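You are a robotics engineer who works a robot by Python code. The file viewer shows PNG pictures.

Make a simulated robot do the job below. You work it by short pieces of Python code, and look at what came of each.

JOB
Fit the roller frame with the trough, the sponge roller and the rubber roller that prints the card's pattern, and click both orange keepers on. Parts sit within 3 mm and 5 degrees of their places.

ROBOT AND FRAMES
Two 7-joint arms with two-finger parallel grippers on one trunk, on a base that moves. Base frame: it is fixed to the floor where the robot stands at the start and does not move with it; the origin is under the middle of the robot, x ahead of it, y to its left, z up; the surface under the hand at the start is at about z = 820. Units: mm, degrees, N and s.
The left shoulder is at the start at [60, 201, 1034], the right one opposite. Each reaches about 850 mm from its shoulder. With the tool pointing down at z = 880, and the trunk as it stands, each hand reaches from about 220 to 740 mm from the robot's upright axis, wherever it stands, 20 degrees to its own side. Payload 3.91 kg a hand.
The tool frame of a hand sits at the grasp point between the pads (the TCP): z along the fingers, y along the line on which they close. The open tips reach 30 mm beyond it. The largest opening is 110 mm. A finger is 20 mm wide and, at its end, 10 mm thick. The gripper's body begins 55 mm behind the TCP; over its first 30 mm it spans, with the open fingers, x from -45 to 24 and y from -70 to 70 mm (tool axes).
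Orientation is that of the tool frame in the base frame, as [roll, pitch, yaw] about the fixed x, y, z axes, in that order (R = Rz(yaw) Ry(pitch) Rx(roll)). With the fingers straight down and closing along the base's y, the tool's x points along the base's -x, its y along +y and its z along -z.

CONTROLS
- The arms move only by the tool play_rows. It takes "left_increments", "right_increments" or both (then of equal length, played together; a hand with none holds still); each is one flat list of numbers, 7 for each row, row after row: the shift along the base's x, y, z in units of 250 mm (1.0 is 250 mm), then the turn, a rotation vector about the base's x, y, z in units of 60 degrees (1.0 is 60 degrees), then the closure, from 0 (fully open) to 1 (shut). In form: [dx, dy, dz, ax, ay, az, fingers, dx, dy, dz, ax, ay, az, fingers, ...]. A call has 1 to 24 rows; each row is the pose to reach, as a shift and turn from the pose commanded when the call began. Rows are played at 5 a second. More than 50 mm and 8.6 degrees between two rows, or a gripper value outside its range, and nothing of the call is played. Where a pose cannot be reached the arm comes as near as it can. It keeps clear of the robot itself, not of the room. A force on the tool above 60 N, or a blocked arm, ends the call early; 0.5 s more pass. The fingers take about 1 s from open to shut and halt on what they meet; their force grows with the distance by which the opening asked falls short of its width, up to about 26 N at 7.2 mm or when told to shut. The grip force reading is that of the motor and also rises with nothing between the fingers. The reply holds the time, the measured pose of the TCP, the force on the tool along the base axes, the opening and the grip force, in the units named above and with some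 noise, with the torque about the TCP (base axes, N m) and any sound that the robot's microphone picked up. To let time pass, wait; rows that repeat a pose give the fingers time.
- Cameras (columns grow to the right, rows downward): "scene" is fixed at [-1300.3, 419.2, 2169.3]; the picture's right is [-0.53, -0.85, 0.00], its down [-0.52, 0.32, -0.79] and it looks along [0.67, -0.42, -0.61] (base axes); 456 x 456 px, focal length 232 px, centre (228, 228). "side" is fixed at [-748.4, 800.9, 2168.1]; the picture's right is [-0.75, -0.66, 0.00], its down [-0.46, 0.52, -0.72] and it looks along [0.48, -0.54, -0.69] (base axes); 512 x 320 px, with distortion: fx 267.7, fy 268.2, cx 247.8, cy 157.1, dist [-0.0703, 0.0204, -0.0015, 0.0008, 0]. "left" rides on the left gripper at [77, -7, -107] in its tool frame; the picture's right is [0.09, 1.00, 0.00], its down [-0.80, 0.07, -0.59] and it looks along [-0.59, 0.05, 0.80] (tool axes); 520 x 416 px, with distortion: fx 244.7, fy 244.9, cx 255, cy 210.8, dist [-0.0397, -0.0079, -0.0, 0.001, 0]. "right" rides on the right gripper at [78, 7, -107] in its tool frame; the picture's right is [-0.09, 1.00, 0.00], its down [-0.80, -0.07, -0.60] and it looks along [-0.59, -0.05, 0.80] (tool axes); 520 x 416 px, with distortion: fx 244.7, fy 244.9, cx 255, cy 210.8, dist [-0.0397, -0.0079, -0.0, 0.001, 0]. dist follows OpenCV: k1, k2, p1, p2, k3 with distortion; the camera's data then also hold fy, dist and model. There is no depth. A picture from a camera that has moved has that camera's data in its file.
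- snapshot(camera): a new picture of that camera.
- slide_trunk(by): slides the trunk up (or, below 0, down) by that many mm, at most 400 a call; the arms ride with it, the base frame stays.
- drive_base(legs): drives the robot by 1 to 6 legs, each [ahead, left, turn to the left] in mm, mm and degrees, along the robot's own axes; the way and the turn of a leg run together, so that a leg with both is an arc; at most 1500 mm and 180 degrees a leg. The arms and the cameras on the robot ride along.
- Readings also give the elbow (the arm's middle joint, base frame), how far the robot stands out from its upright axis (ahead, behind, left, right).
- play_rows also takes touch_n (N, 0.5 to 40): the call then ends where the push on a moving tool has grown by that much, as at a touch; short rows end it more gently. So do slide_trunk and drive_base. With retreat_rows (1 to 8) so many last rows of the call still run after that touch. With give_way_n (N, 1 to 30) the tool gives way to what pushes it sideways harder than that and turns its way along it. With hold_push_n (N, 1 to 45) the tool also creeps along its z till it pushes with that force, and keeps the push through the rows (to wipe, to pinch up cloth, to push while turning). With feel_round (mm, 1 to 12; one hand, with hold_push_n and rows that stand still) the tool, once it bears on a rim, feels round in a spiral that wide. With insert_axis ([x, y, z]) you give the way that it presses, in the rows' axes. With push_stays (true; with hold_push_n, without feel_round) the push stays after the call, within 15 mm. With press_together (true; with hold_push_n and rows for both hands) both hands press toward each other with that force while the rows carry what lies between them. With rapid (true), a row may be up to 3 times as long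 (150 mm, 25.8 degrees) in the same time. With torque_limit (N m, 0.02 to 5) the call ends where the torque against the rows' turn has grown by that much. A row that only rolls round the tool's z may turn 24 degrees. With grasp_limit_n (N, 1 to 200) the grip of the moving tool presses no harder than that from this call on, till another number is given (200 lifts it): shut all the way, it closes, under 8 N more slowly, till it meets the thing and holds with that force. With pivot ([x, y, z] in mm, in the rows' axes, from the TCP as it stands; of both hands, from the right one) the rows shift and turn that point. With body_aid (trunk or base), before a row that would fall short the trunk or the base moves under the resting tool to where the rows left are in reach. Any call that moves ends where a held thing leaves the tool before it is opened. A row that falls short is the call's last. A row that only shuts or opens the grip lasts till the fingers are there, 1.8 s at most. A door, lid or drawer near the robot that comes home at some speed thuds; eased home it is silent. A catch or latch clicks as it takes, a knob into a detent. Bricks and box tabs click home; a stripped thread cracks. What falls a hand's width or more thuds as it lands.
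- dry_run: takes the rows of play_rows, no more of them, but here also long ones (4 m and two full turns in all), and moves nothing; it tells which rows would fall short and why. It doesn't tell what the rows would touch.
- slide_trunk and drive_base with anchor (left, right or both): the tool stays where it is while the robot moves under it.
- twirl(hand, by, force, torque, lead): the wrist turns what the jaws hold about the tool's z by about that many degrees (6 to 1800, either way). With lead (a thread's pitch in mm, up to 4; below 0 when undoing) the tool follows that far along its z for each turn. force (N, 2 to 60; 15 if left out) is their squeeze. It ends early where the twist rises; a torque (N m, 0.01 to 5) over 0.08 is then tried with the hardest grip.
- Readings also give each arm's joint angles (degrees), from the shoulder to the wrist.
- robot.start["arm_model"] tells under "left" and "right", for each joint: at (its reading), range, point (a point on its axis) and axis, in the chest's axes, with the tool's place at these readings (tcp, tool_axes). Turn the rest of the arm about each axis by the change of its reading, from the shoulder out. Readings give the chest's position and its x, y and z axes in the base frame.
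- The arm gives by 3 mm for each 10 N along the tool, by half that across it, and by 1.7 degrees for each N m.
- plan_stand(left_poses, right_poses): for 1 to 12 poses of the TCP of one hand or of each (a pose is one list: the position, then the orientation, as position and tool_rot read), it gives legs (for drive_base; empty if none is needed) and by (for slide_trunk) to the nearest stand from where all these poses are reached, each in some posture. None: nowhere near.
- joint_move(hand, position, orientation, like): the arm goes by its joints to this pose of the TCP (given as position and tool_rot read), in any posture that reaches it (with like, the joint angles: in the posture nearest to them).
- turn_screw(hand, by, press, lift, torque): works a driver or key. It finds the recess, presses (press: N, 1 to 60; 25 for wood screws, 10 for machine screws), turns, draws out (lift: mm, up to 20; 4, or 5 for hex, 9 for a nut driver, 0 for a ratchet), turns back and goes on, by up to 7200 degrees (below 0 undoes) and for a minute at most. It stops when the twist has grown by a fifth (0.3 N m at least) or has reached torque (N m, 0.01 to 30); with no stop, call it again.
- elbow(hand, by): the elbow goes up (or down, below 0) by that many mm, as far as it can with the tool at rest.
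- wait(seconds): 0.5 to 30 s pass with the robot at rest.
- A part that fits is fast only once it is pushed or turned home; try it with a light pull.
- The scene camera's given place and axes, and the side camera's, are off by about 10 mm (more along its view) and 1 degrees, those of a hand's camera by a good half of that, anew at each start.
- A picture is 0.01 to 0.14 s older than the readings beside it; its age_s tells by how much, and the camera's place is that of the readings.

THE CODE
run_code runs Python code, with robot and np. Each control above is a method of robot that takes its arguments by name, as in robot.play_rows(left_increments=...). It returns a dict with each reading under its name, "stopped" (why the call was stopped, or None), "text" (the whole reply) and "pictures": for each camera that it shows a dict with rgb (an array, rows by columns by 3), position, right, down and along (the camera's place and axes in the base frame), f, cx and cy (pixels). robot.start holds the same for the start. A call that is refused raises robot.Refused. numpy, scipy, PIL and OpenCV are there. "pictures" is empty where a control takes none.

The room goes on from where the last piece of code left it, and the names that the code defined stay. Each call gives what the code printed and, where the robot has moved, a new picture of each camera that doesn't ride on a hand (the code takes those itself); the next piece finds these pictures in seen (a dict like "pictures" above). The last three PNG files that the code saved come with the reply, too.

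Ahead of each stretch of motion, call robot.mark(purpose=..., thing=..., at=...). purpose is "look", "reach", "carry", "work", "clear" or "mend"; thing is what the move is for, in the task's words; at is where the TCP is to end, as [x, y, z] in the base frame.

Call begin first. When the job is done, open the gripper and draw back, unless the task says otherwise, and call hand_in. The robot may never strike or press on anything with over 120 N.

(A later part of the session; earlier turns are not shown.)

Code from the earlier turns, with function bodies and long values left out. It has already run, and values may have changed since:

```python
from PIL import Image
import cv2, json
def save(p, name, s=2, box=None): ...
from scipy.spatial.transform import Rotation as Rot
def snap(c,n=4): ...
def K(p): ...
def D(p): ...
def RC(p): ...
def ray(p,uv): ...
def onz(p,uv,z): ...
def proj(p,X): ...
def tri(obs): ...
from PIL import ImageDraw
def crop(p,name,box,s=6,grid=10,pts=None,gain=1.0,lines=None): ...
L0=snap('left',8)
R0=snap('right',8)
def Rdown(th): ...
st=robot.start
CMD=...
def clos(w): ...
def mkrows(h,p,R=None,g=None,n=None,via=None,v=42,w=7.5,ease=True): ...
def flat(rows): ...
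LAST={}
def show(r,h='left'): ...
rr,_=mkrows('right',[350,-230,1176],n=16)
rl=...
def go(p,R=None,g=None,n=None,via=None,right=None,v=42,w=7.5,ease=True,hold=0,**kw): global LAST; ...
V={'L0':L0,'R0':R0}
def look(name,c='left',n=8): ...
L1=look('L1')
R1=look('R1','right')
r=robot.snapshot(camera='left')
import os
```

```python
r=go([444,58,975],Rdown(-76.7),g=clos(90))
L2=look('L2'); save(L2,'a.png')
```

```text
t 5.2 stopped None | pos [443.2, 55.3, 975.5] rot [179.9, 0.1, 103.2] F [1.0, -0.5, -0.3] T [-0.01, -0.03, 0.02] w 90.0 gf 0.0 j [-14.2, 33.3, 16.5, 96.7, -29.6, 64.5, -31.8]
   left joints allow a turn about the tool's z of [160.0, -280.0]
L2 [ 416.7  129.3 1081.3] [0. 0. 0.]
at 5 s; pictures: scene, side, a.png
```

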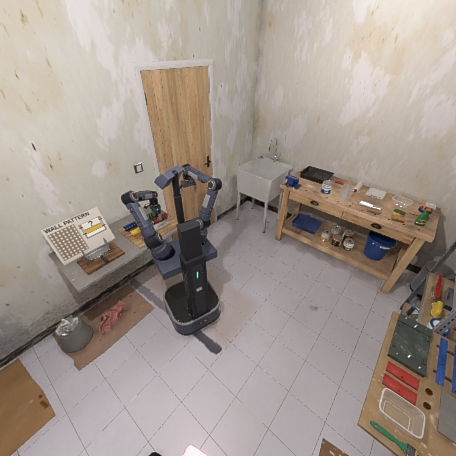

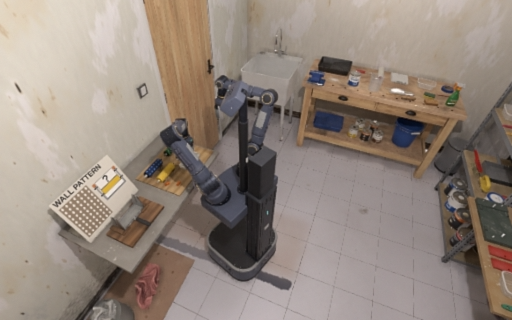

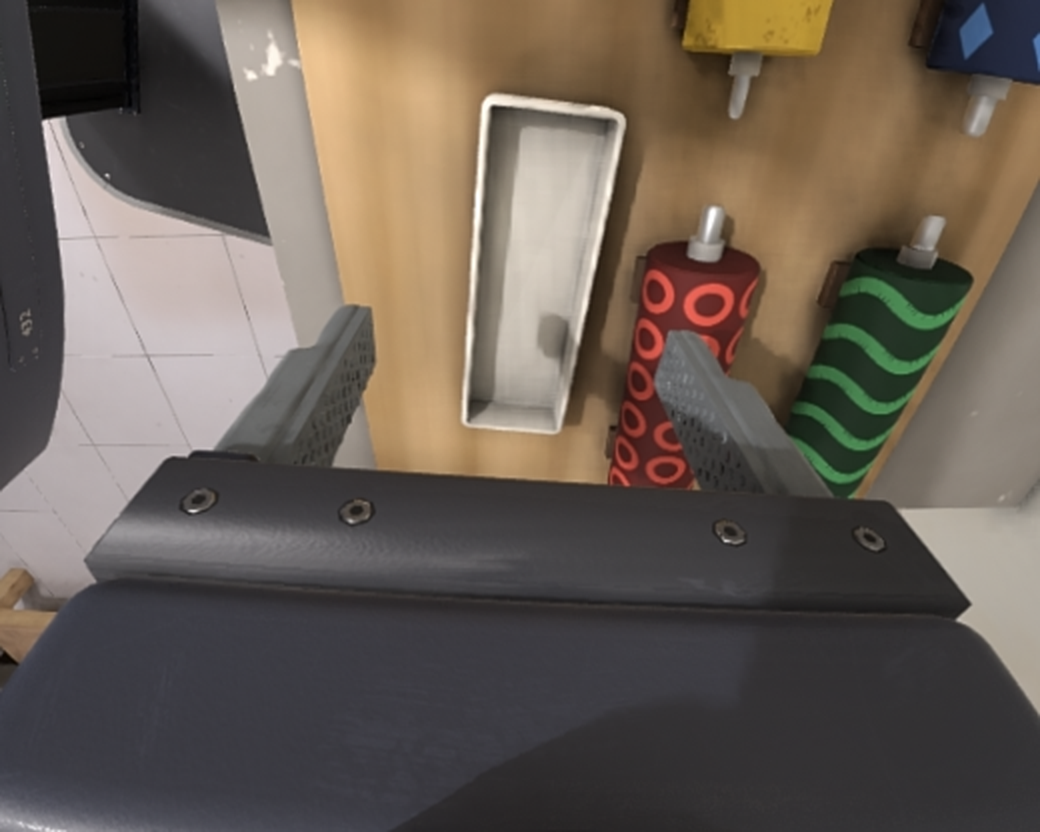

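```python
def sheet(items,name,r=12,s=10,cols=5,gain=1.0):
    n=len(items); W=(2*r+1)*s
    out=Image.new('RGB',(W*cols,W*(-(-n//cols))))
    for i,(lab,p,uv) in enumerate(items):
        M=np.array([[1/s,0,uv[0]-(W-1)/2/s],[0,1/s,uv[1]-(W-1)/2/s]])
        a=cv2.warpAffine(p['rgb'].astype(np.float32),M,(W,W),flags=cv2.INTER_CUBIC|cv2.WARP_INVERSE_MAP)
        im=Image.fromarray(np.clip(a*gain,0,255).astype(np.uint8)); d=ImageDraw.Draw(im); c=(W-1)/2
        for a_,b_ in[((c-14,c),(c-5,c)),((c+5,c),(c+14,c)),((c,c-14),(c,c-5)),((c,c+5),(c,c+14))]: d.line([a_,b_],fill=(0,255,0))
        d.text((3,3),'%s %.1f,%.1f'%(lab,uv[0],uv[1]),fill=(0,0,255)); d.rectangle([0,0,W-1,W-1],outline=(0,0,0))
        out.paste(im,(W*(i%cols),W*(i//cols)))
    out.save(name)
def blob(p,uv,r=3):
    g=p['rgb'].mean(2); u,v=uv
    for it in range(4):
        P_=cv2.getRectSubPix(g.astype(np.float32),(2*r+1,2*r+1),(float(u),float(v)))
        b=np.median(np.r_[P_[0],P_[-1],P_[:,0],P_[:,-1]]); w=np.clip(P_-b-0.25*(P_.max()-b),0,None)
        yy,xx=np.mgrid[-r:r+1,-r:r+1]; u+=(w*xx).sum()/w.sum(); v+=(w*yy).sum()/w.sum()
    return (round(u,2),round(v,2))
OBS={
's1a':{'L0':(65.3,84.7),'L1':(128.5,140),'L2':(125.5,37),'R0':(271,31.5)},
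's1b':{'L0':(76,98.8),'L1':(145,148.5),'L2':(147.5,31.5),'R0':(278,45.5)},
's2':{'L0':(219.3,95),'L1':(286.7,32.5),'R0':(421,20.3)},
's3':{'L0':(232.3,167),'L1':(343.7,118.7),'R0':(417.5,97.3)},
's4':{'L0':(236,106),'L1':(315,31.5),'R0':(435,30)},
's5':{'L0':(108.5,85.5),'L1':(165.5,111.5)},
}
for k in OBS:
    for v in OBS[k]: OBS[k][v]=blob(V[v],OBS[k][v],4 if k in('s2','s3') or v=='L2' else 3)
sheet([(k+v,V[v],uv) for k in OBS for v,uv in OBS[k].items()],'a.png')
crop(L2,'b.png',(215,35,335,225),6)
crop(L1,'c.png',(140,140,270,245),8)
```

```text
at 5 s; pictures: a.png, b.png, c.png
```

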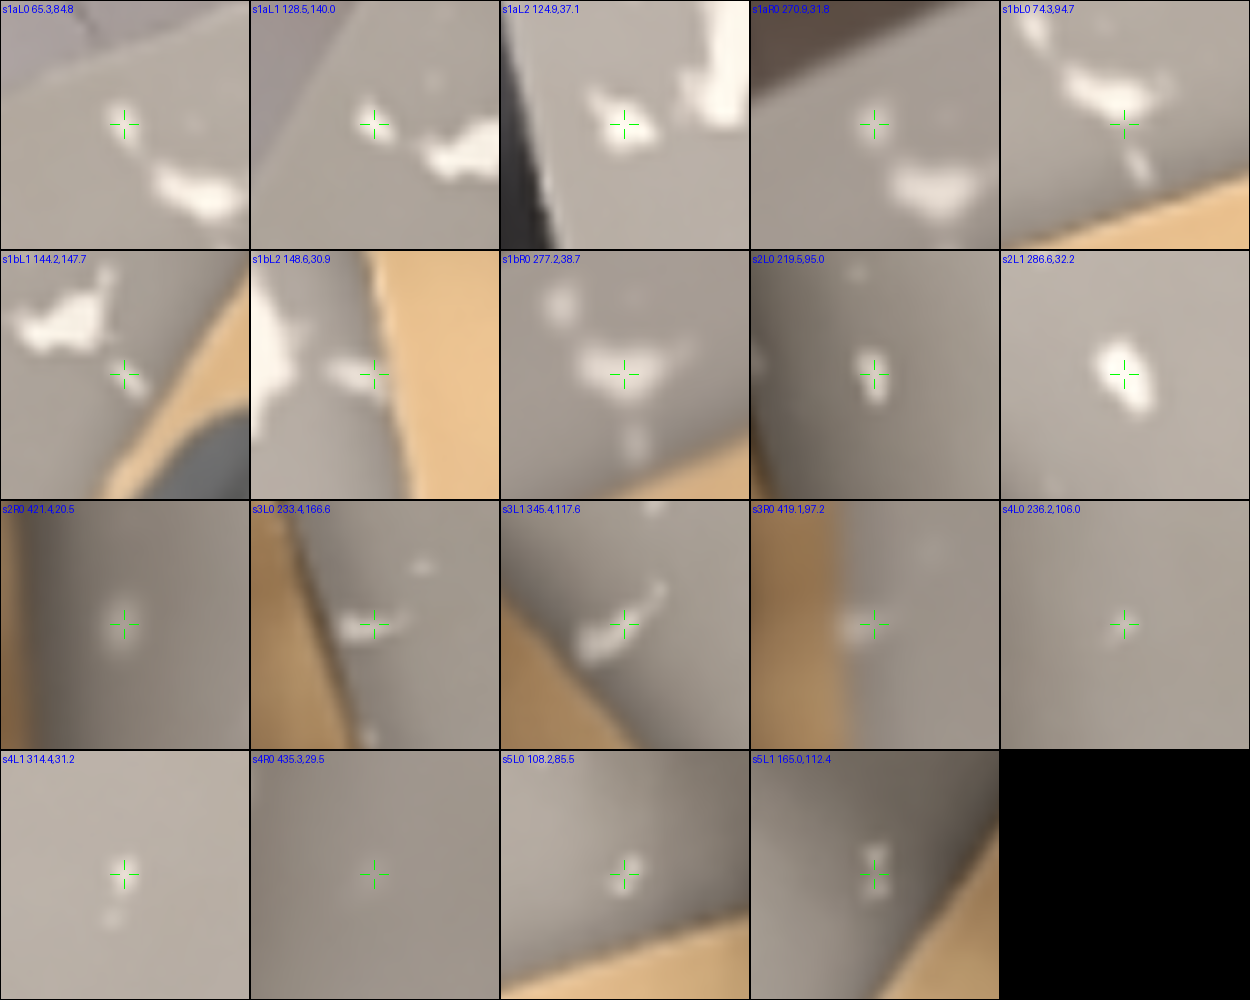

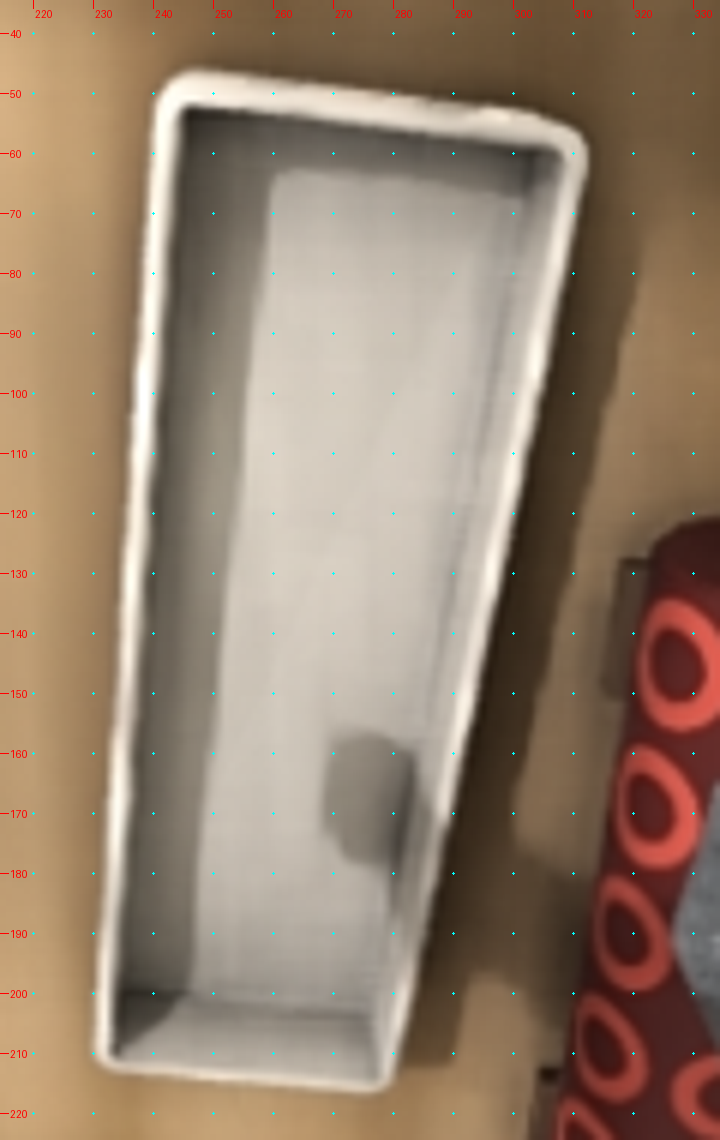

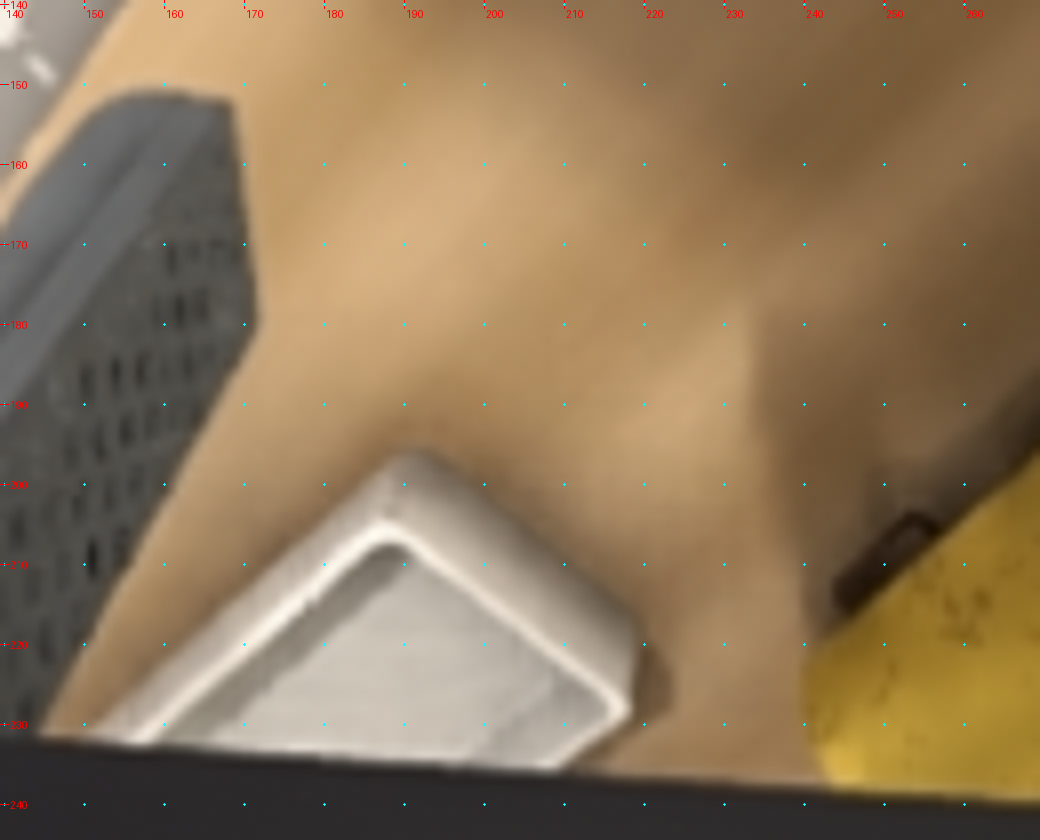

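```python
from scipy.optimize import least_squares
OBS['s1b']={'L0':(75.8,98.8),'L1':(144.6,148.2),'L2':(147.2,30.8),'R0':(278.2,45.7)}
OBS['s3']={'L0':(238.1,160.9),'L1':(348.4,105.2),'R0':(425,89.5)}
OBS.update({
'trNL':{'L0':(89.3,161.5),'L1':(187.7,205.7),'L2':(242.8,50.3),'R0':(290,106.3)},
'trFL':{'L0':(105,191.2),'L1':(217.8,228),'L2':(310.3,57.7),'R0':(297,138.3)},
'trNR':{'L0':(7,174.3),'L2':(231.3,211.7),'R0':(200,136.7)},
'trFR':{'L0':(26,201),'L2':(278.7,215.8),'R0':(212.8,164.3)},
'k1':{'L0':(159,125),'L1':(236.7,118.2),'R0':(365.7,57.3)},
'k2':{'L0':(195,161.5),'L1':(297.5,137.5),'R0':(391.5,92.7)},
'spL':{'L0':(221.5,191.2),'L1':(347.7,154.5),'R0':(414,122)},
'spR':{'L2':(367.2,58.7),'R0':(305.5,160),'R1':(453,161)},
'blR':{'L2':(486.5,67),'R0':(318,203),'R1':(451.5,203)},
'redL':{'L2':(356.5,104),'R0':(288,167),'R1':(436,168)},
'matNL':{'L0':(195.5,67.3),'L1':(244.3,16.5)},
'jigFR':{'L0':(299.5,193.5),'L1':(461,96.5),'R0':(485,114.5)},
'card':{'L0':(279,217),'L1':(435.5,149.5),'R0':(451.5,147.5)},
})
sheet([(k+v,V[v],uv) for k in ['spL','spR','blR','redL','matNL','jigFR','card'] for v,uv in OBS[k].items()],'a.png')
FING=[('L1',-1,1,(168.5,152.2)),('L1',-1,-1,(171.7,180)),('L1',1,1,(349.5,166.7)),('L1',1,-1,(341.7,193)),('L2',-1,1,(186,153.7)),('L2',-1,-1,(187.5,181)),('L2',1,1,(334,165.5)),('L2',1,-1,(327.5,192))]
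sheet([(v,V[v],uv) for v,a,b,uv in FING],'b.png',cols=4)
```

```text
at 5 s; pictures: a.png, b.png
```

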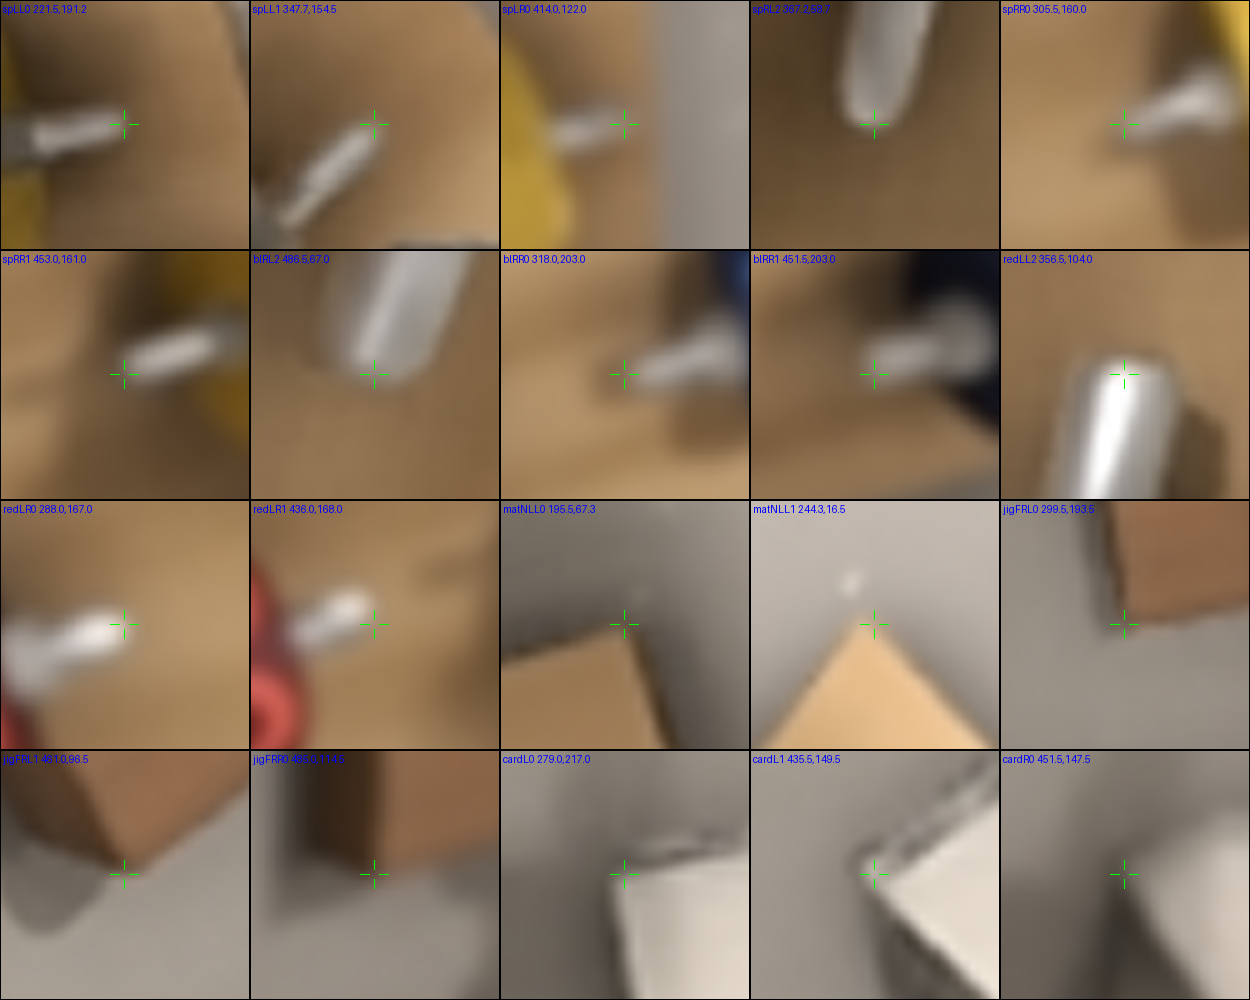

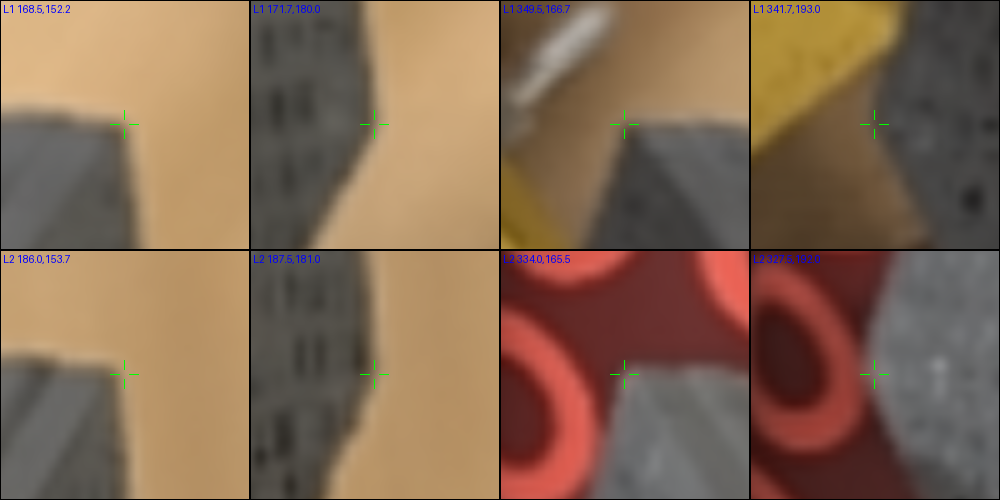

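```python
OBS['spR']={'L2':(367.2,57.7),'R0':(305.5,160),'R1':(454,160.7)}
OBS['blR']={'L2':(486.7,66.5),'R0':(318,203),'R1':(451.8,202.3)}
OBS['redL']={'L2':(356.7,104),'R0':(288,167.3),'R1':(435,166.8)}
OBS['matNL']={'L0':(195.7,67.3),'L1':(243.5,15.8)}
OBS['card']={'L0':(278,217.3),'L1':(435.5,150),'R0':(451.5,147.5)}
FING=[('L1',-1,1,(168.6,152.0)),('L1',-1,-1,(171.9,180.5)),('L1',1,1,(349.5,166.5)),('L1',1,-1,(341.5,192.5)),('L2',-1,1,(185.5,153.2)),('L2',-1,-1,(187.7,181.5)),('L2',1,1,(334,164.9)),('L2',1,-1,(326.8,191.3))]
NOM={'left':(np.array([77.,-7,-107]),Rot.from_matrix(np.array([[0.0872,0.9962,0],[-0.8012,0.0701,-0.5943],[-0.592,0.0518,0.8043]])).as_matrix()),
     'right':(np.array([78.,7,-107]),Rot.from_matrix(np.array([[-0.0872,0.9962,0],[-0.8012,-0.0701,-0.5943],[-0.592,-0.0518,0.8043]])).as_matrix())}
def toolpose(p):
    t,M=NOM[p['cam']]; Rt=Rot.from_matrix(RC(p).T@M).as_matrix(); return np.array(p['position'])-Rt@t,Rt
def pcam(p,Xc):
    x=Xc[...,0]/Xc[...,2];y=Xc[...,1]/Xc[...,2];k1,k2,p1,p2,k3=D(p);r2=x*x+y*y;a=1+k1*r2+k2*r2*r2
    return np.stack([p['f']*(x*a+2*p1*x*y+p2*(r2+2*x*x))+p['cx'],p['fy']*(y*a+p1*(r2+2*y*y)+2*p2*x*y)+p['cy']],-1)
SAMEZ=[['s1a','s1b','s2','s3','s4','s5'],['trNL','trFL','trNR','trFR'],['k1','k2'],['spL','spR'],['blR','redL']]
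def BA(verbose=True,sp=0.8,sr=0.08,usef=True):
    global W,PT,MOUNT
    vs=[v for v in V]; ks=list(OBS)
    X0=np.array([tri([(V[v],np.array(uv)) for v,uv in OBS[k].items()])[0] for k in ks])
    TP={v:toolpose(V[v]) for v in vs}
    def unpack(x):
        m={c:(NOM[c][0]+x[6*i:6*i+3],Rot.from_rotvec(x[6*i+3:6*i+6],degrees=True).as_matrix()@NOM[c][1]) for i,c in enumerate(('left','right'))}
        w={}
        for i,v in enumerate(vs):
            d=x[15+6*i:21+6*i]; pt,Rt=TP[v]; pt=pt+d[:3]; Rt=Rot.from_rotvec(d[3:],degrees=True).as_matrix()@Rt
            t,M=m[V[v]['cam']]; w[v]=(pt+Rt@t,M@Rt.T,pt,Rt)
        return m,w,x[15+6*len(vs):].reshape(-1,3)
    idx={v:[i for i,k in enumerate(ks) if v in OBS[k]] for v in vs}; UV={v:np.array([OBS[ks[i]][v] for i in idx[v]]) for v in vs}
    def res(x,det=False):
        m,w,X=unpack(x); r=[]; dd={}
        for v in vs:
            if idx[v]:
                e=pcam(V[v],(X[idx[v]]-w[v][0])@w[v][1].T)-UV[v]; dd[v]=e; r+=list(e.ravel()/(0.4 if v[0]=='L' else 0.6))
        ef=[]
        for v,sy,sx,uv in FING:
            q=np.array([sx*(10+x[12]),sy*(V[v]['w']/2+x[13]),30+x[14]]); ef.append(pcam(V[v],m['left'][1]@(q-m['left'][0]))-uv)
        if det: return dd,np.array(ef)
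        if usef: r+=list(np.ravel(ef)/0.5)
        r+=[x[12]/2,x[13]/0.5,x[14]/0.7]
        r+=list(x[:12]/np.tile([3,3,3,.5,.5,.5],2)); r+=list(x[15:15+6*len(vs)]/np.tile([sp]*3+[sr]*3,len(vs)))
        for G in SAMEZ:
            z=np.array([X[ks.index(k),2] for k in G if k in ks]); r+=list((z-z.mean())/0.3)
        return np.array(r)
    x0=np.r_[np.zeros(15+6*len(vs)),X0.ravel()]
    s=least_squares(res,x0,loss='soft_l1',f_scale=2.0); m,w,X=unpack(s.x); sd=np.sqrt(np.diag(np.linalg.inv(s.jac.T@s.jac)))
    MOUNT=m; PT=dict(zip(ks,X)); W={}
    for v in vs:
        q=dict(V[v]); q['position']=w[v][0]; q['right'],q['down'],q['along']=w[v][1]; q['pt']=w[v][2]; q['Rt']=w[v][3]; W[v]=q
    dd,ef=res(s.x,True)
    print('cost',s.cost,'mountL',s.x[:6],'sd',sd[:6],'fing',s.x[12:15],'ferr',np.abs(ef).max())
    if verbose:
        print('mountR',s.x[6:12])
        for i,v in enumerate(vs): print(v,s.x[15+6*i:21+6*i],'tool',w[v][2],'read-fit',V[v]['tcp']-w[v][2],[(ks[j],e.round(1).tolist()) for j,e in zip(idx[v],dd.get(v,[])) if np.abs(e).max()>1])
        for i,k in enumerate(ks): print(k,X[i],sd[15+6*len(vs)+3*i:][:3])
BA(False,usef=False); BA()
```

```text
cost 29.43464631118909 mountL [-5.73 -0.01 -5.31 -0.09  0.34 -0.13] sd [1.9  1.79 3.43 0.25 0.22 0.22] fing [-0.  0. -0.] ferr 4.793069961110234
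cost 32.82801965924412 mountL [-5.69 -1.17 -0.75 -0.17  0.31 -0.13] sd [0.87 0.51 1.24 0.21 0.16 0.1 ] fing [-0.42  0.31 -0.24] ferr 0.522445036737679
mountR [-3.39  1.88 10.11  0.7   0.38 -0.27]
L0 [-0.3   0.87  0.    0.01  0.01 -0.04] tool [ 297.87  371.96 1097.68] read-fit [ 0.73 -0.16  1.92] []
R0 [-0.12  0.18 -0.56 -0.01  0.01  0.01] tool [ 374.24   55.01 1176.33] read-fit [-0.84 -1.71 -0.03] [('trNL', [0.0, 1.4]), ('spL', [-0.1, -1.3]), ('blR', [1.2, 0.3]), ('redL', [-1.0, -0.1])]
L1 [ 0.21 -0.74 -0.17  0.02 -0.02 -0.01] tool [ 352.88  254.06 1018.93] read-fit [ 1.92 -0.76  0.97] []
R1 [ 0.33 -0.05  0.16  0.01 -0.02 -0.03] tool [ 348.92 -231.98 1177.21] read-fit [-0.22  1.18  0.39] []
L2 [-0.12 -0.22  0.56 -0.02  0.04  0.05] tool [441.34  55.76 974.91] read-fit [ 1.86 -0.46  0.59] []
s1a [303.58  86.93 818.3 ] [0.85 0.93 1.97]
s1b [322.93  97.44 818.36] [0.84 0.91 1.97]
s2 [304.13 316.3  818.36] [0.91 0.8  1.99]
s3 [406.4  348.51 818.4 ] [1.13 0.92 1.99]
s4 [317.48 341.62 818.39] [0.94 0.86 1.99]
s5 [301.8  152.65 818.35] [0.86 0.88 1.99]
trNL [410.07 110.3  852.6 ] [0.83 0.9  2.09]
trFL [463.71 122.46 852.71] [0.96 0.93 2.1 ]
trNR [443.27 -47.35 852.64] [1.03 1.61 2.11]
trFR [497.95 -35.97 852.68] [1.19 1.6  2.12]
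k1 [347.94 228.87 840.42] [0.88 0.78 2.16]
k2 [403.26 279.52 840.46] [1.07 0.79 2.17]
spL [449.16 323.73 850.94] [1.39 0.86 2.29]
spR [508.02 137.9  850.98] [1.2  0.98 2.3 ]
blR [608.31 169.4  853.53] [2.07 1.23 2.61]
redL [517.87 103.27 853.5 ] [1.34 1.04 2.6 ]
matNL [269.9  284.82 824.55] [0.88 0.8  3.48]
jigFR [449.34 459.05 841.28] [1.67 1.53 2.71]
card [516.8  432.18 823.69] [2.15 1.5  2.97]
at 5 s; pictures: none, as the robot has not moved
```

```python
crop(L0,'a.png',(420,105,510,195),12,gain=1.15)
crop(L0,'b.png',(310,120,400,200),12,gain=1.15)
S1=snap('side',12); crop(S1,'c.png',(100,185,165,250),14,gain=1.3)
```

```text
at 5 s; pictures: a.png, b.png, c.png
```

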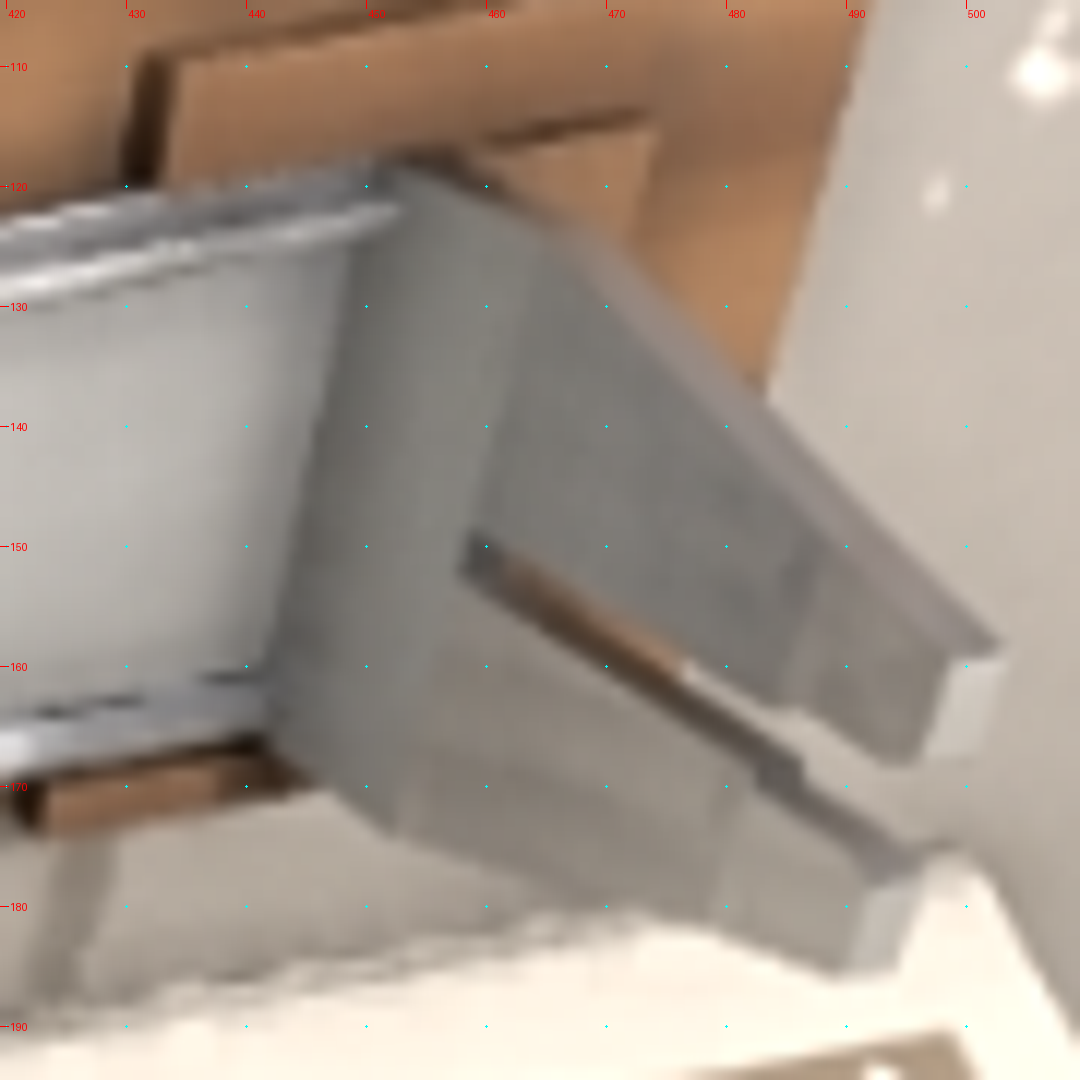

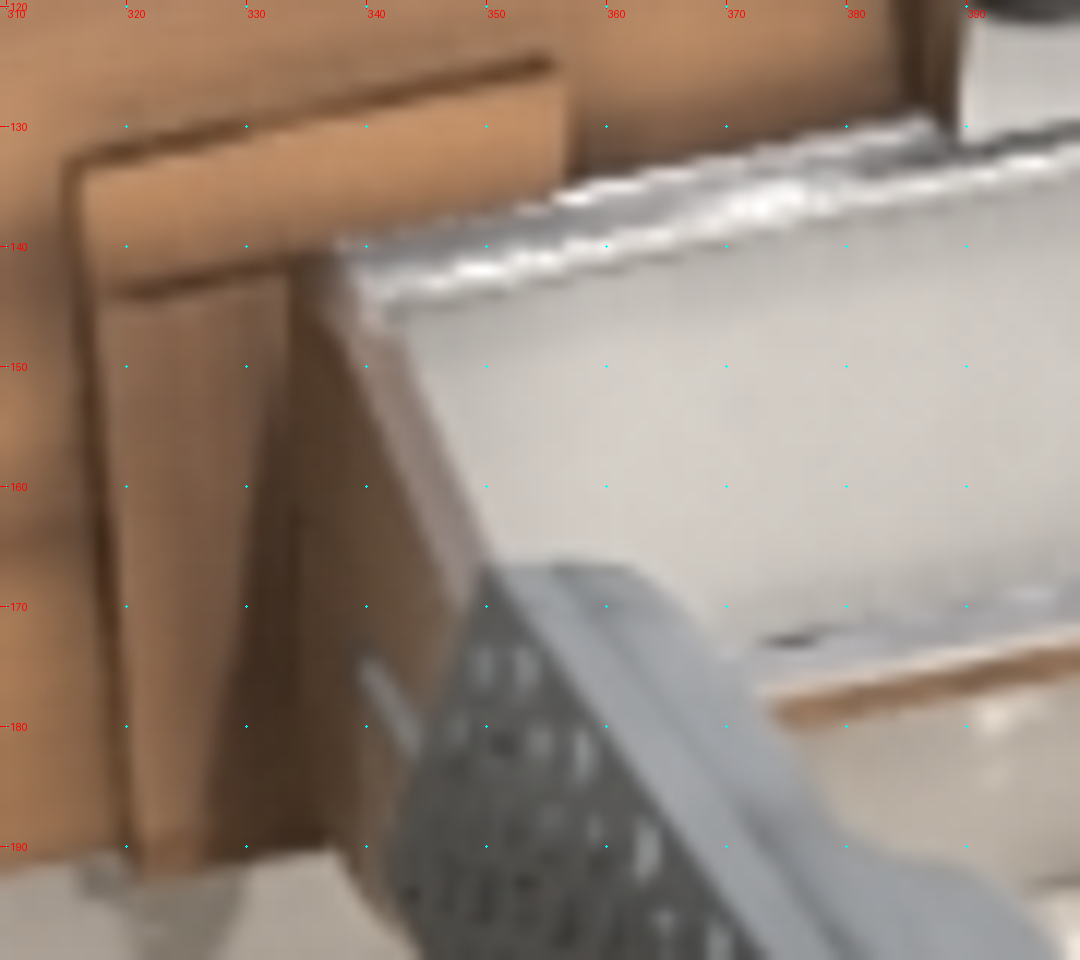

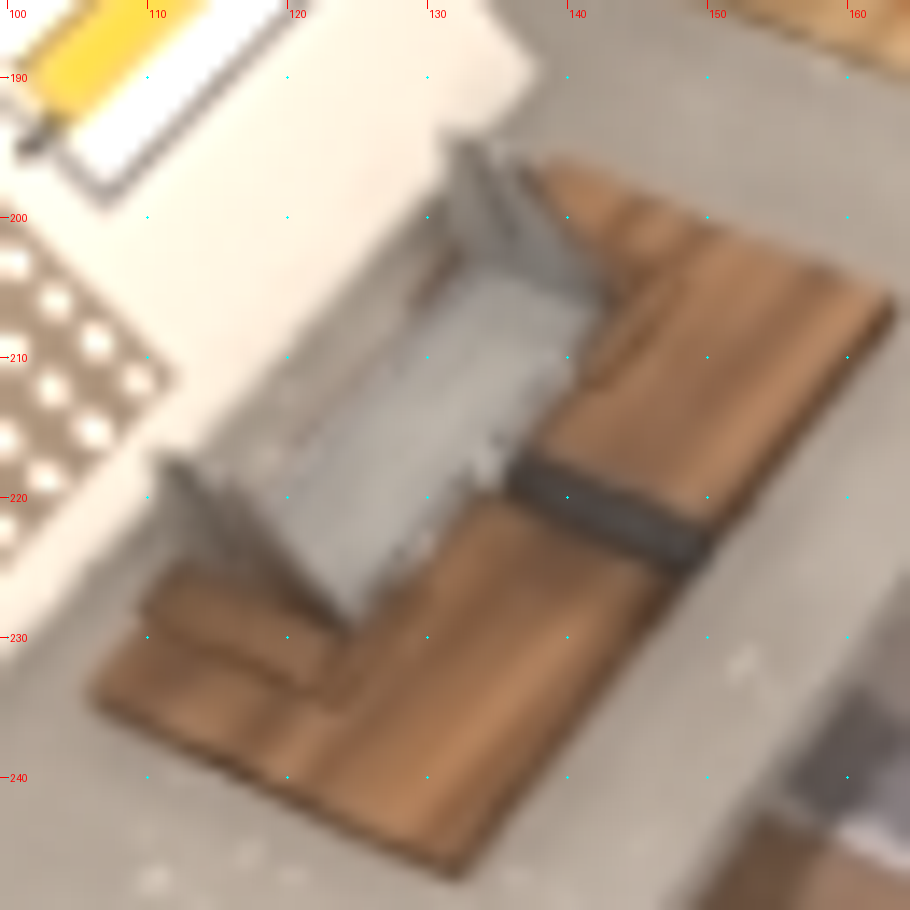

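```python
def onplane(p,uv,o,n):
    d=ray(p,uv); c=np.array(p['position']); return c+d*((np.array(o)-c)@n)/(d@n)
w=W['L0']
for k,uv in [('jNR',(284.5,78)),('jNL',(507,34.5)),('jFR',(299.5,193.5))]: print(k,onz(w,uv,842))
a=onz(w,(342,145),858);b=onz(w,(452.5,122.5),858); print(a,b,np.linalg.norm(b-a),np.degrees(np.arctan2(-(b-a)[0],(b-a)[1])))
a2=onz(w,(373,177.5),858);b2=onz(w,(441,165.7),858); print(a2,b2,np.degrees(np.arctan2(-(b2-a2)[0],(b2-a2)[1])))
ey=(b-a)/np.linalg.norm(b-a); ex=np.array([ey[1],-ey[0],0])
print(onz(w,(448.7,126),848),onz(w,(441.5,160),848))
for k,uv in [('floorN',(448.7,126)),('floorF',(441.5,160)),('slotb',(458.3,150.7)),('stepN',(484,163.5)),('stepF',(482,169)),('topNN',(498.5,159.5)),('topNi',(495.7,168)),('topFi',(492.5,178.7)),('topFF',(490,186)),('shN',(464.5,123)),('shF',(452.7,174))]:
    X=onplane(w,uv,b,ey); print(k,X,(X-b)@ex)
for k,uv in [('red edge',(323.5,128)),('red edge2',(305,235))]: print(k,onz(W['L2'],uv,853))
```

```text
jNR [271.03 405.38 842.  ]
jNL [183.81 684.86 842.  ]
jFR [448.43 458.85 842.  ]
[349.74 501.61 858.  ] [300.89 651.79 858.  ] 157.9317661345637 18.018648869940193
[398.38 567.37 858.  ] [367.6  669.53 858.  ] 16.765904399380506
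[308.63 656.91 848.  ] [361.97 673.92 848.  ]
floorN [307.83 654.05 851.49] 7.299793889731407
floorF [360.83 671.29 851.03] 63.0255868408625
slotb [332.76 662.16 882.  ] 33.508457368474716
stepN [328.94 660.91 931.37] 29.49031774982989
stepF [336.66 663.43 930.95] 37.616683047562205
topNN [315.11 656.42 949.87] 14.95472322415805
topNi [325.86 659.91 949.95] 26.251416016610644
topFi [339.72 664.42 950.6 ] 40.82931326535791
topFF [349.8  667.7  950.69] 51.42941496689549
shN [294.48 649.71 881.47] -6.740629709230422
shF [369.01 673.95 882.3 ] 71.62736053369537
red edge [499.82  74.24 853.  ]
red edge2 [540.24 -53.59 853.  ]
at 5 s; pictures: none, as the robot has not moved
```

```python
def sync(v):
    # express the commanded position in the camera-fitted frame
    print('sync shift',W[v]['pt']-CMD['left']['p']); CMD['left']['p']=W[v]['pt'].copy()
def eul(Rm): return (Rot.from_matrix(Rm)*Rdown(0).inv()).as_euler('xyz',degrees=True)
print(eul(W['L2']['Rt']))
sync('L2')
robot.mark(purpose='reach',thing='trough',at=[451.2,49.1,871])
r=go([451.2,49.1,871],Rdown(-77.9),g=clos(75),via=[[451.2,49.1,950],[451.2,49.1,920]],n=7)
L3=look('L3'); save(L3,'a.png'); print(toolpose(L3)[0],eul(toolpose(L3)[1]))
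```

```text
[  0.04  -0.04 -76.59]
sync shift [-2.66 -2.24 -0.09]
t 7.2 stopped None | pos [452.3, 50.5, 871.3] rot [180.0, 0.1, 102.3] F [0.6, 0.1, -0.3] T [0.0, 0.03, 0.0] w 74.1 gf 0.1 j [-13.1, 45.1, 11.9, 99.4, -36.0, 50.1, -28.8]
   left joints allow a turn about the tool's z of [160.0, -280.0]
L3 [429.5 123.8 977.4] [0. 0. 0.]
[452.84  49.87 870.55] [ -0.01  -0.11 -77.65]
at 7 s; pictures: scene, side, a.png
```

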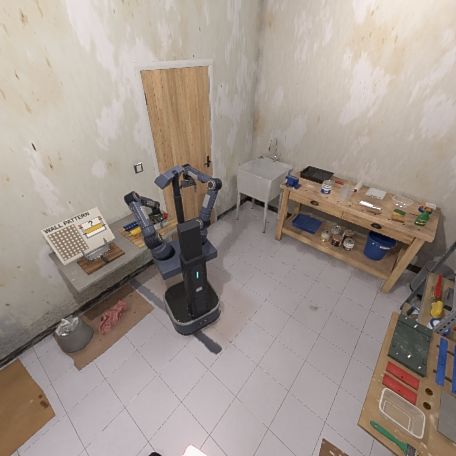

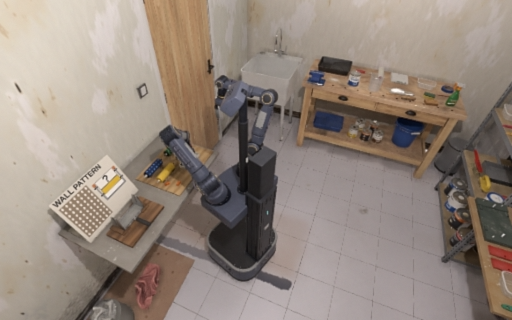

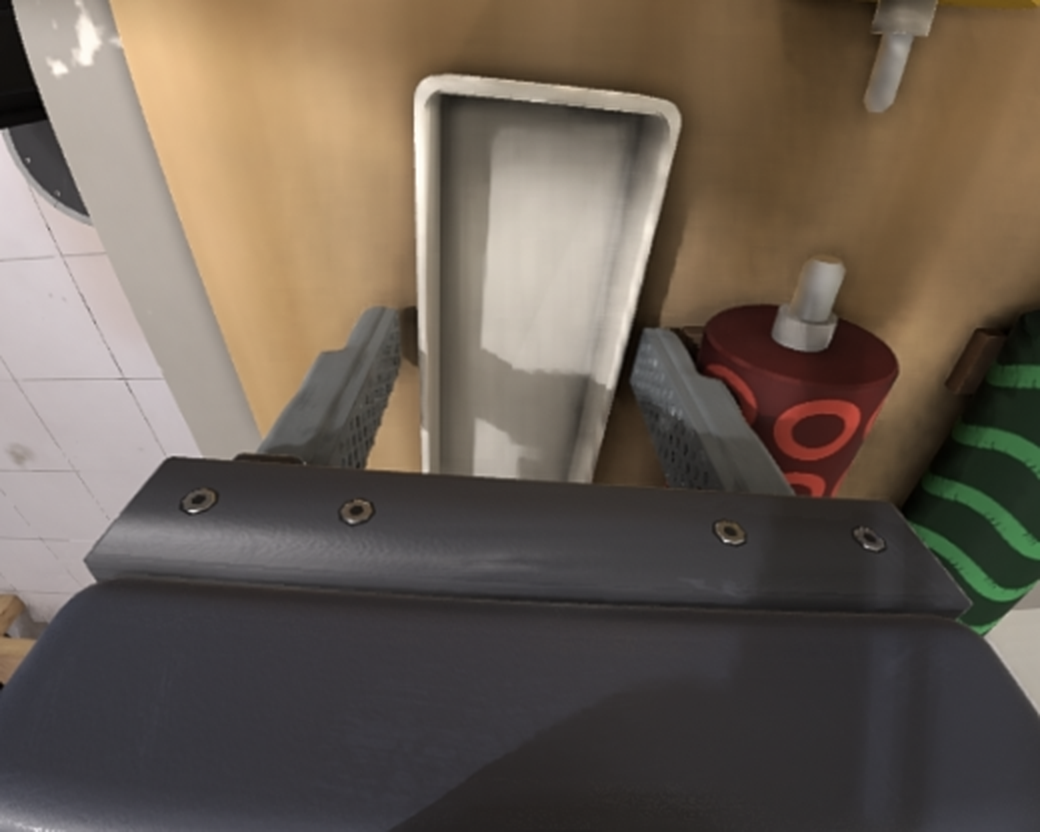

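```python
new={'s1a':blob(L3,(28.5,33.5),6),'s1b':(58,21),'trNL':(213,42),'trFL':(336,53.5),'spR':(438,53),'redL':(413,132)}
for k,uv in new.items(): OBS[k]['L3']=uv
del OBS['s1b']['L3']
sheet([(k,L3,uv) for k,uv in new.items()],'a.png',cols=3)
BA()
def intool(v,X): return W[v]['Rt'].T@(np.array(X)-W[v]['pt'])
for k in ['trNL','trFL','trNR','trFR']: print(k,intool('L3',PT[k]))
```

```text
cost 38.361150530412594 mountL [-5.85 -1.41 -0.66 -0.2   0.23 -0.14] sd [0.8  0.48 1.23 0.19 0.15 0.1 ] fing [-0.43  0.27 -0.24] ferr 0.5358029345593991
mountR [-3.41  1.56  9.73  0.75  0.4  -0.23]
L0 [-0.23  0.85  0.26 -0.01  0.01 -0.03] tool [ 297.94  371.93 1097.93] read-fit [ 0.66 -0.13  1.67] []
R0 [-0.19  0.23 -0.53 -0.01  0.01  0.02] tool [ 374.17   55.07 1176.36] read-fit [-0.77 -1.77 -0.06] [('trNL', [0.1, 1.6]), ('spL', [-0.1, -1.4]), ('blR', [1.2, 0.3])]
L1 [ 0.39 -0.82 -0.24  0.01 -0.01 -0.  ] tool [ 353.06  253.99 1018.86] read-fit [ 1.74 -0.69  1.04] []
R1 [ 0.41 -0.12  0.14  0.   -0.03 -0.03] tool [ 349.   -232.06 1177.19] read-fit [-0.3   1.26  0.41] []
L2 [ 0.55 -0.46  0.48 -0.03  0.04  0.06] tool [442.01  55.53 974.83] read-fit [ 1.19 -0.23  0.67] []
L3 [-1.06  0.32 -0.11  0.02 -0.03 -0.03] tool [451.78  50.19 870.44] read-fit [0.52 0.31 0.86] []
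s1a [303.94  86.32 817.44] [0.75 0.74 1.67]
s1b [323.42  97.06 817.44] [0.74 0.76 1.69]
s2 [304.35 316.37 817.48] [0.84 0.75 1.71]
s3 [406.85 348.77 817.51] [1.02 0.85 1.71]
s4 [317.71 341.78 817.51] [0.87 0.8  1.71]
s5 [302.15 152.4  817.46] [0.78 0.79 1.71]
trNL [411.21 110.13 851.12] [0.7  0.73 1.81]
trFL [464.45 122.16 851.3 ] [0.8  0.75 1.82]
trNR [444.31 -48.4  851.2 ] [0.89 1.35 1.83]
trFR [499.22 -36.95 851.23] [1.01 1.34 1.84]
k1 [348.31 228.79 839.65] [0.8  0.72 1.97]
k2 [403.72 279.59 839.68] [0.98 0.73 1.98]
spL [449.58 323.9  850.39] [1.24 0.79 1.99]
spR [508.88 137.72 850.44] [1.07 0.8  1.99]
blR [609.17 169.35 853.33] [1.71 1.04 2.11]
redL [518.66 103.13 853.3 ] [1.18 0.85 2.08]
matNL [270.07 284.79 823.79] [0.82 0.76 3.37]
jigFR [449.8  459.6  840.56] [1.57 1.44 2.56]
card [517.48 432.77 822.86] [2.04 1.42 2.82]
trNL [ 67.26 -26.85  19.19]
trFL [67.64 27.73 19.03]
trNR [-94.69 -28.35  19.4 ]
trFR [-95.23  27.74  19.39]
at 7 s; pictures: a.png
```

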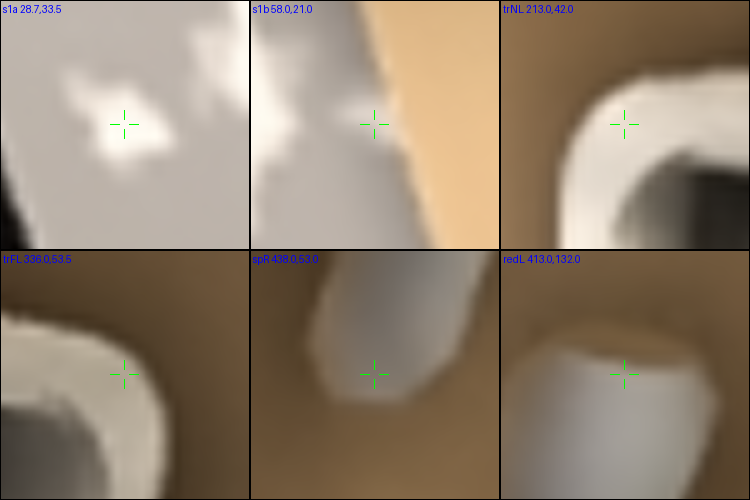

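```python
r=go(CMD['left']['p'],g=1.0,n=1,ease=False,grasp_limit_n=18)
L3b=look('L3b'); del V['L3b']; save(L3b,'a.png')
```

```text
t 8.7 stopped None | pos [452.1, 49.3, 871.0] rot [180.0, 0.0, 102.3] F [-0.2, 0.2, 2.7] T [-0.01, -0.04, 0.0] w 58.2 gf 15.4 j [-13.2, 45.1, 11.9, 99.3, -35.9, 50.3, -28.8]
   left_mean force [0.01, -0.03, 1.3]
   right_mean force [0.11, -0.06, 0.17]
   left joints allow a turn about the tool's z of [160.0, -280.0]
L3b [427.8 123.5 977.1] [0. 0. 0.]
at 9 s; pictures: scene, side, a.png
```

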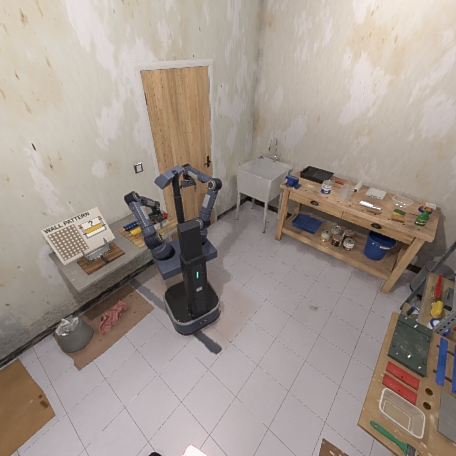

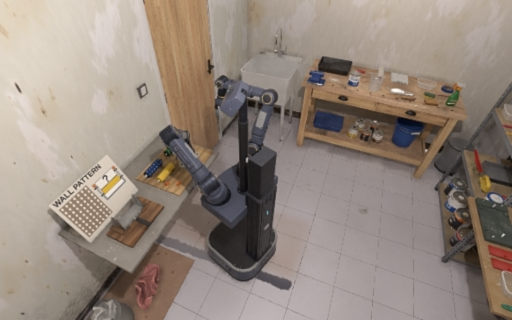

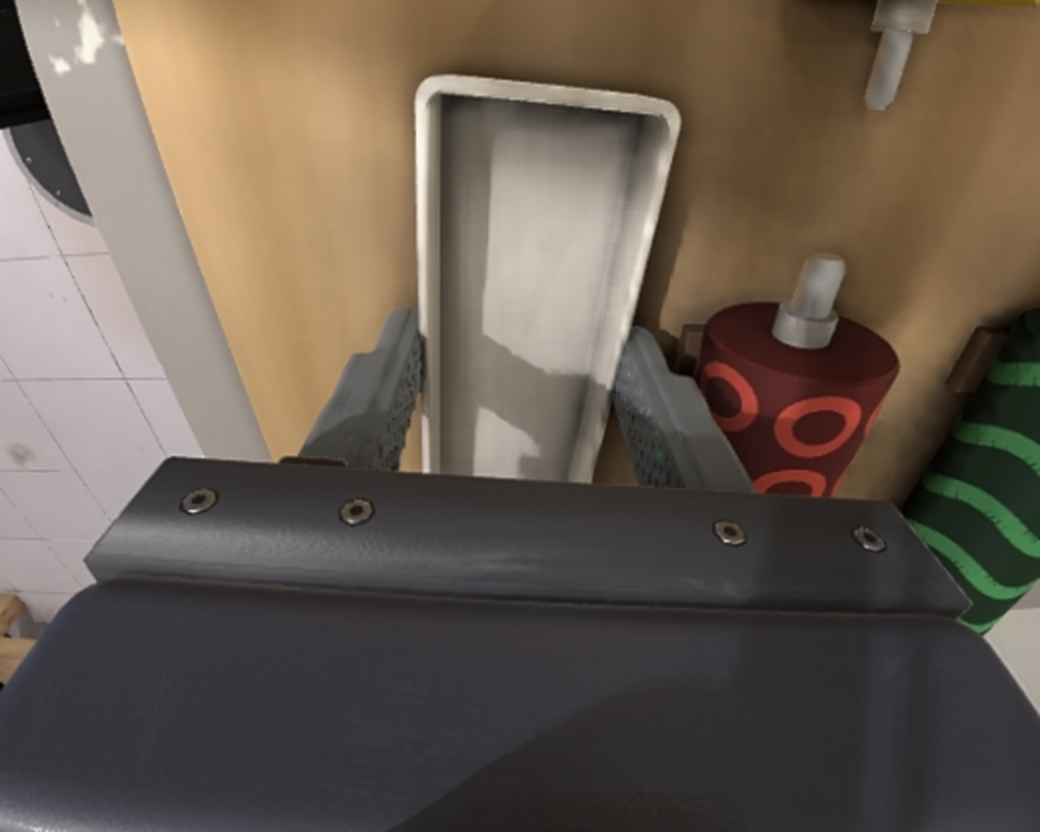

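```python
robot.mark(purpose='carry',thing='trough',at=[354,594,896])
r=go([310,490,1030],Rdown(-72.7),via=[[451,49,1000],[400,120,1030],[330,300,1030]])
L4=look('L4'); save(L4,'a.png')
```

```text
t 13.1 stopped None | pos [310.0, 490.4, 1030.1] rot [-179.8, -0.2, 107.1] F [-0.3, 0.7, -0.1] T [0.04, 0.0, -0.03] w 58.2 gf 15.8 j [26.9, 2.3, -12.4, 96.7, -16.2, 68.9, -107.9]
   left joints allow a turn about the tool's z of [60.0, -280.0]
L4 [ 281.4  562.6 1135.3] [0. 0. 0.]
at 13 s; pictures: scene, side, a.png
```

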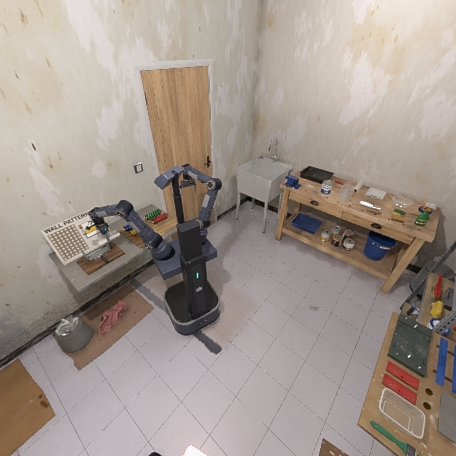

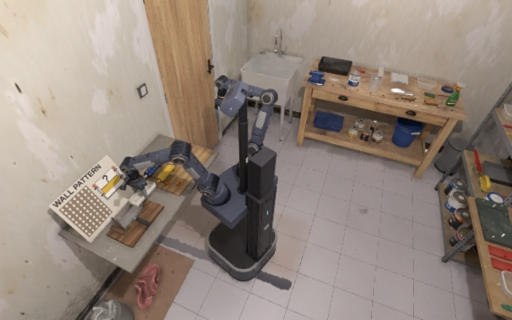

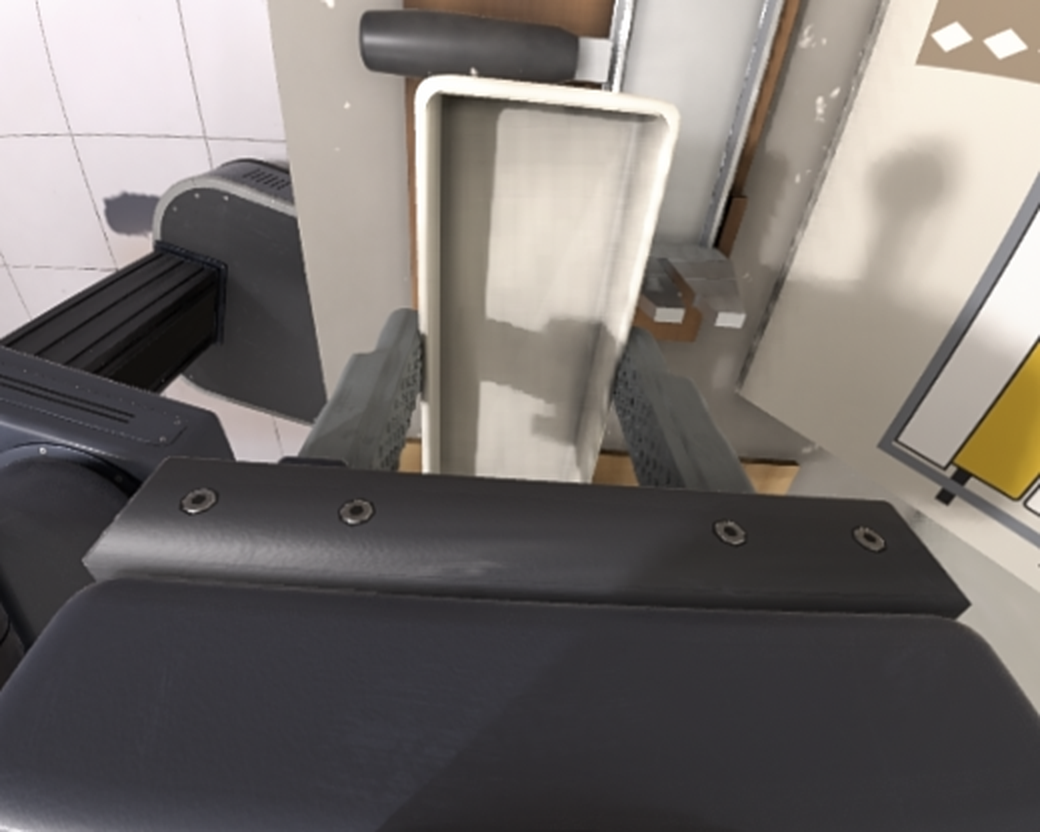

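```python
crop(L4,'a.png',(310,90,400,205),10,gain=1.25)
crop(L4,'b.png',(220,0,430,100),6,gain=1.0)
crop(L0,'c.png',(370,150,460,215),12,gain=1.0)
```

```text
at 13 s; pictures: a.png, b.png, c.png
```

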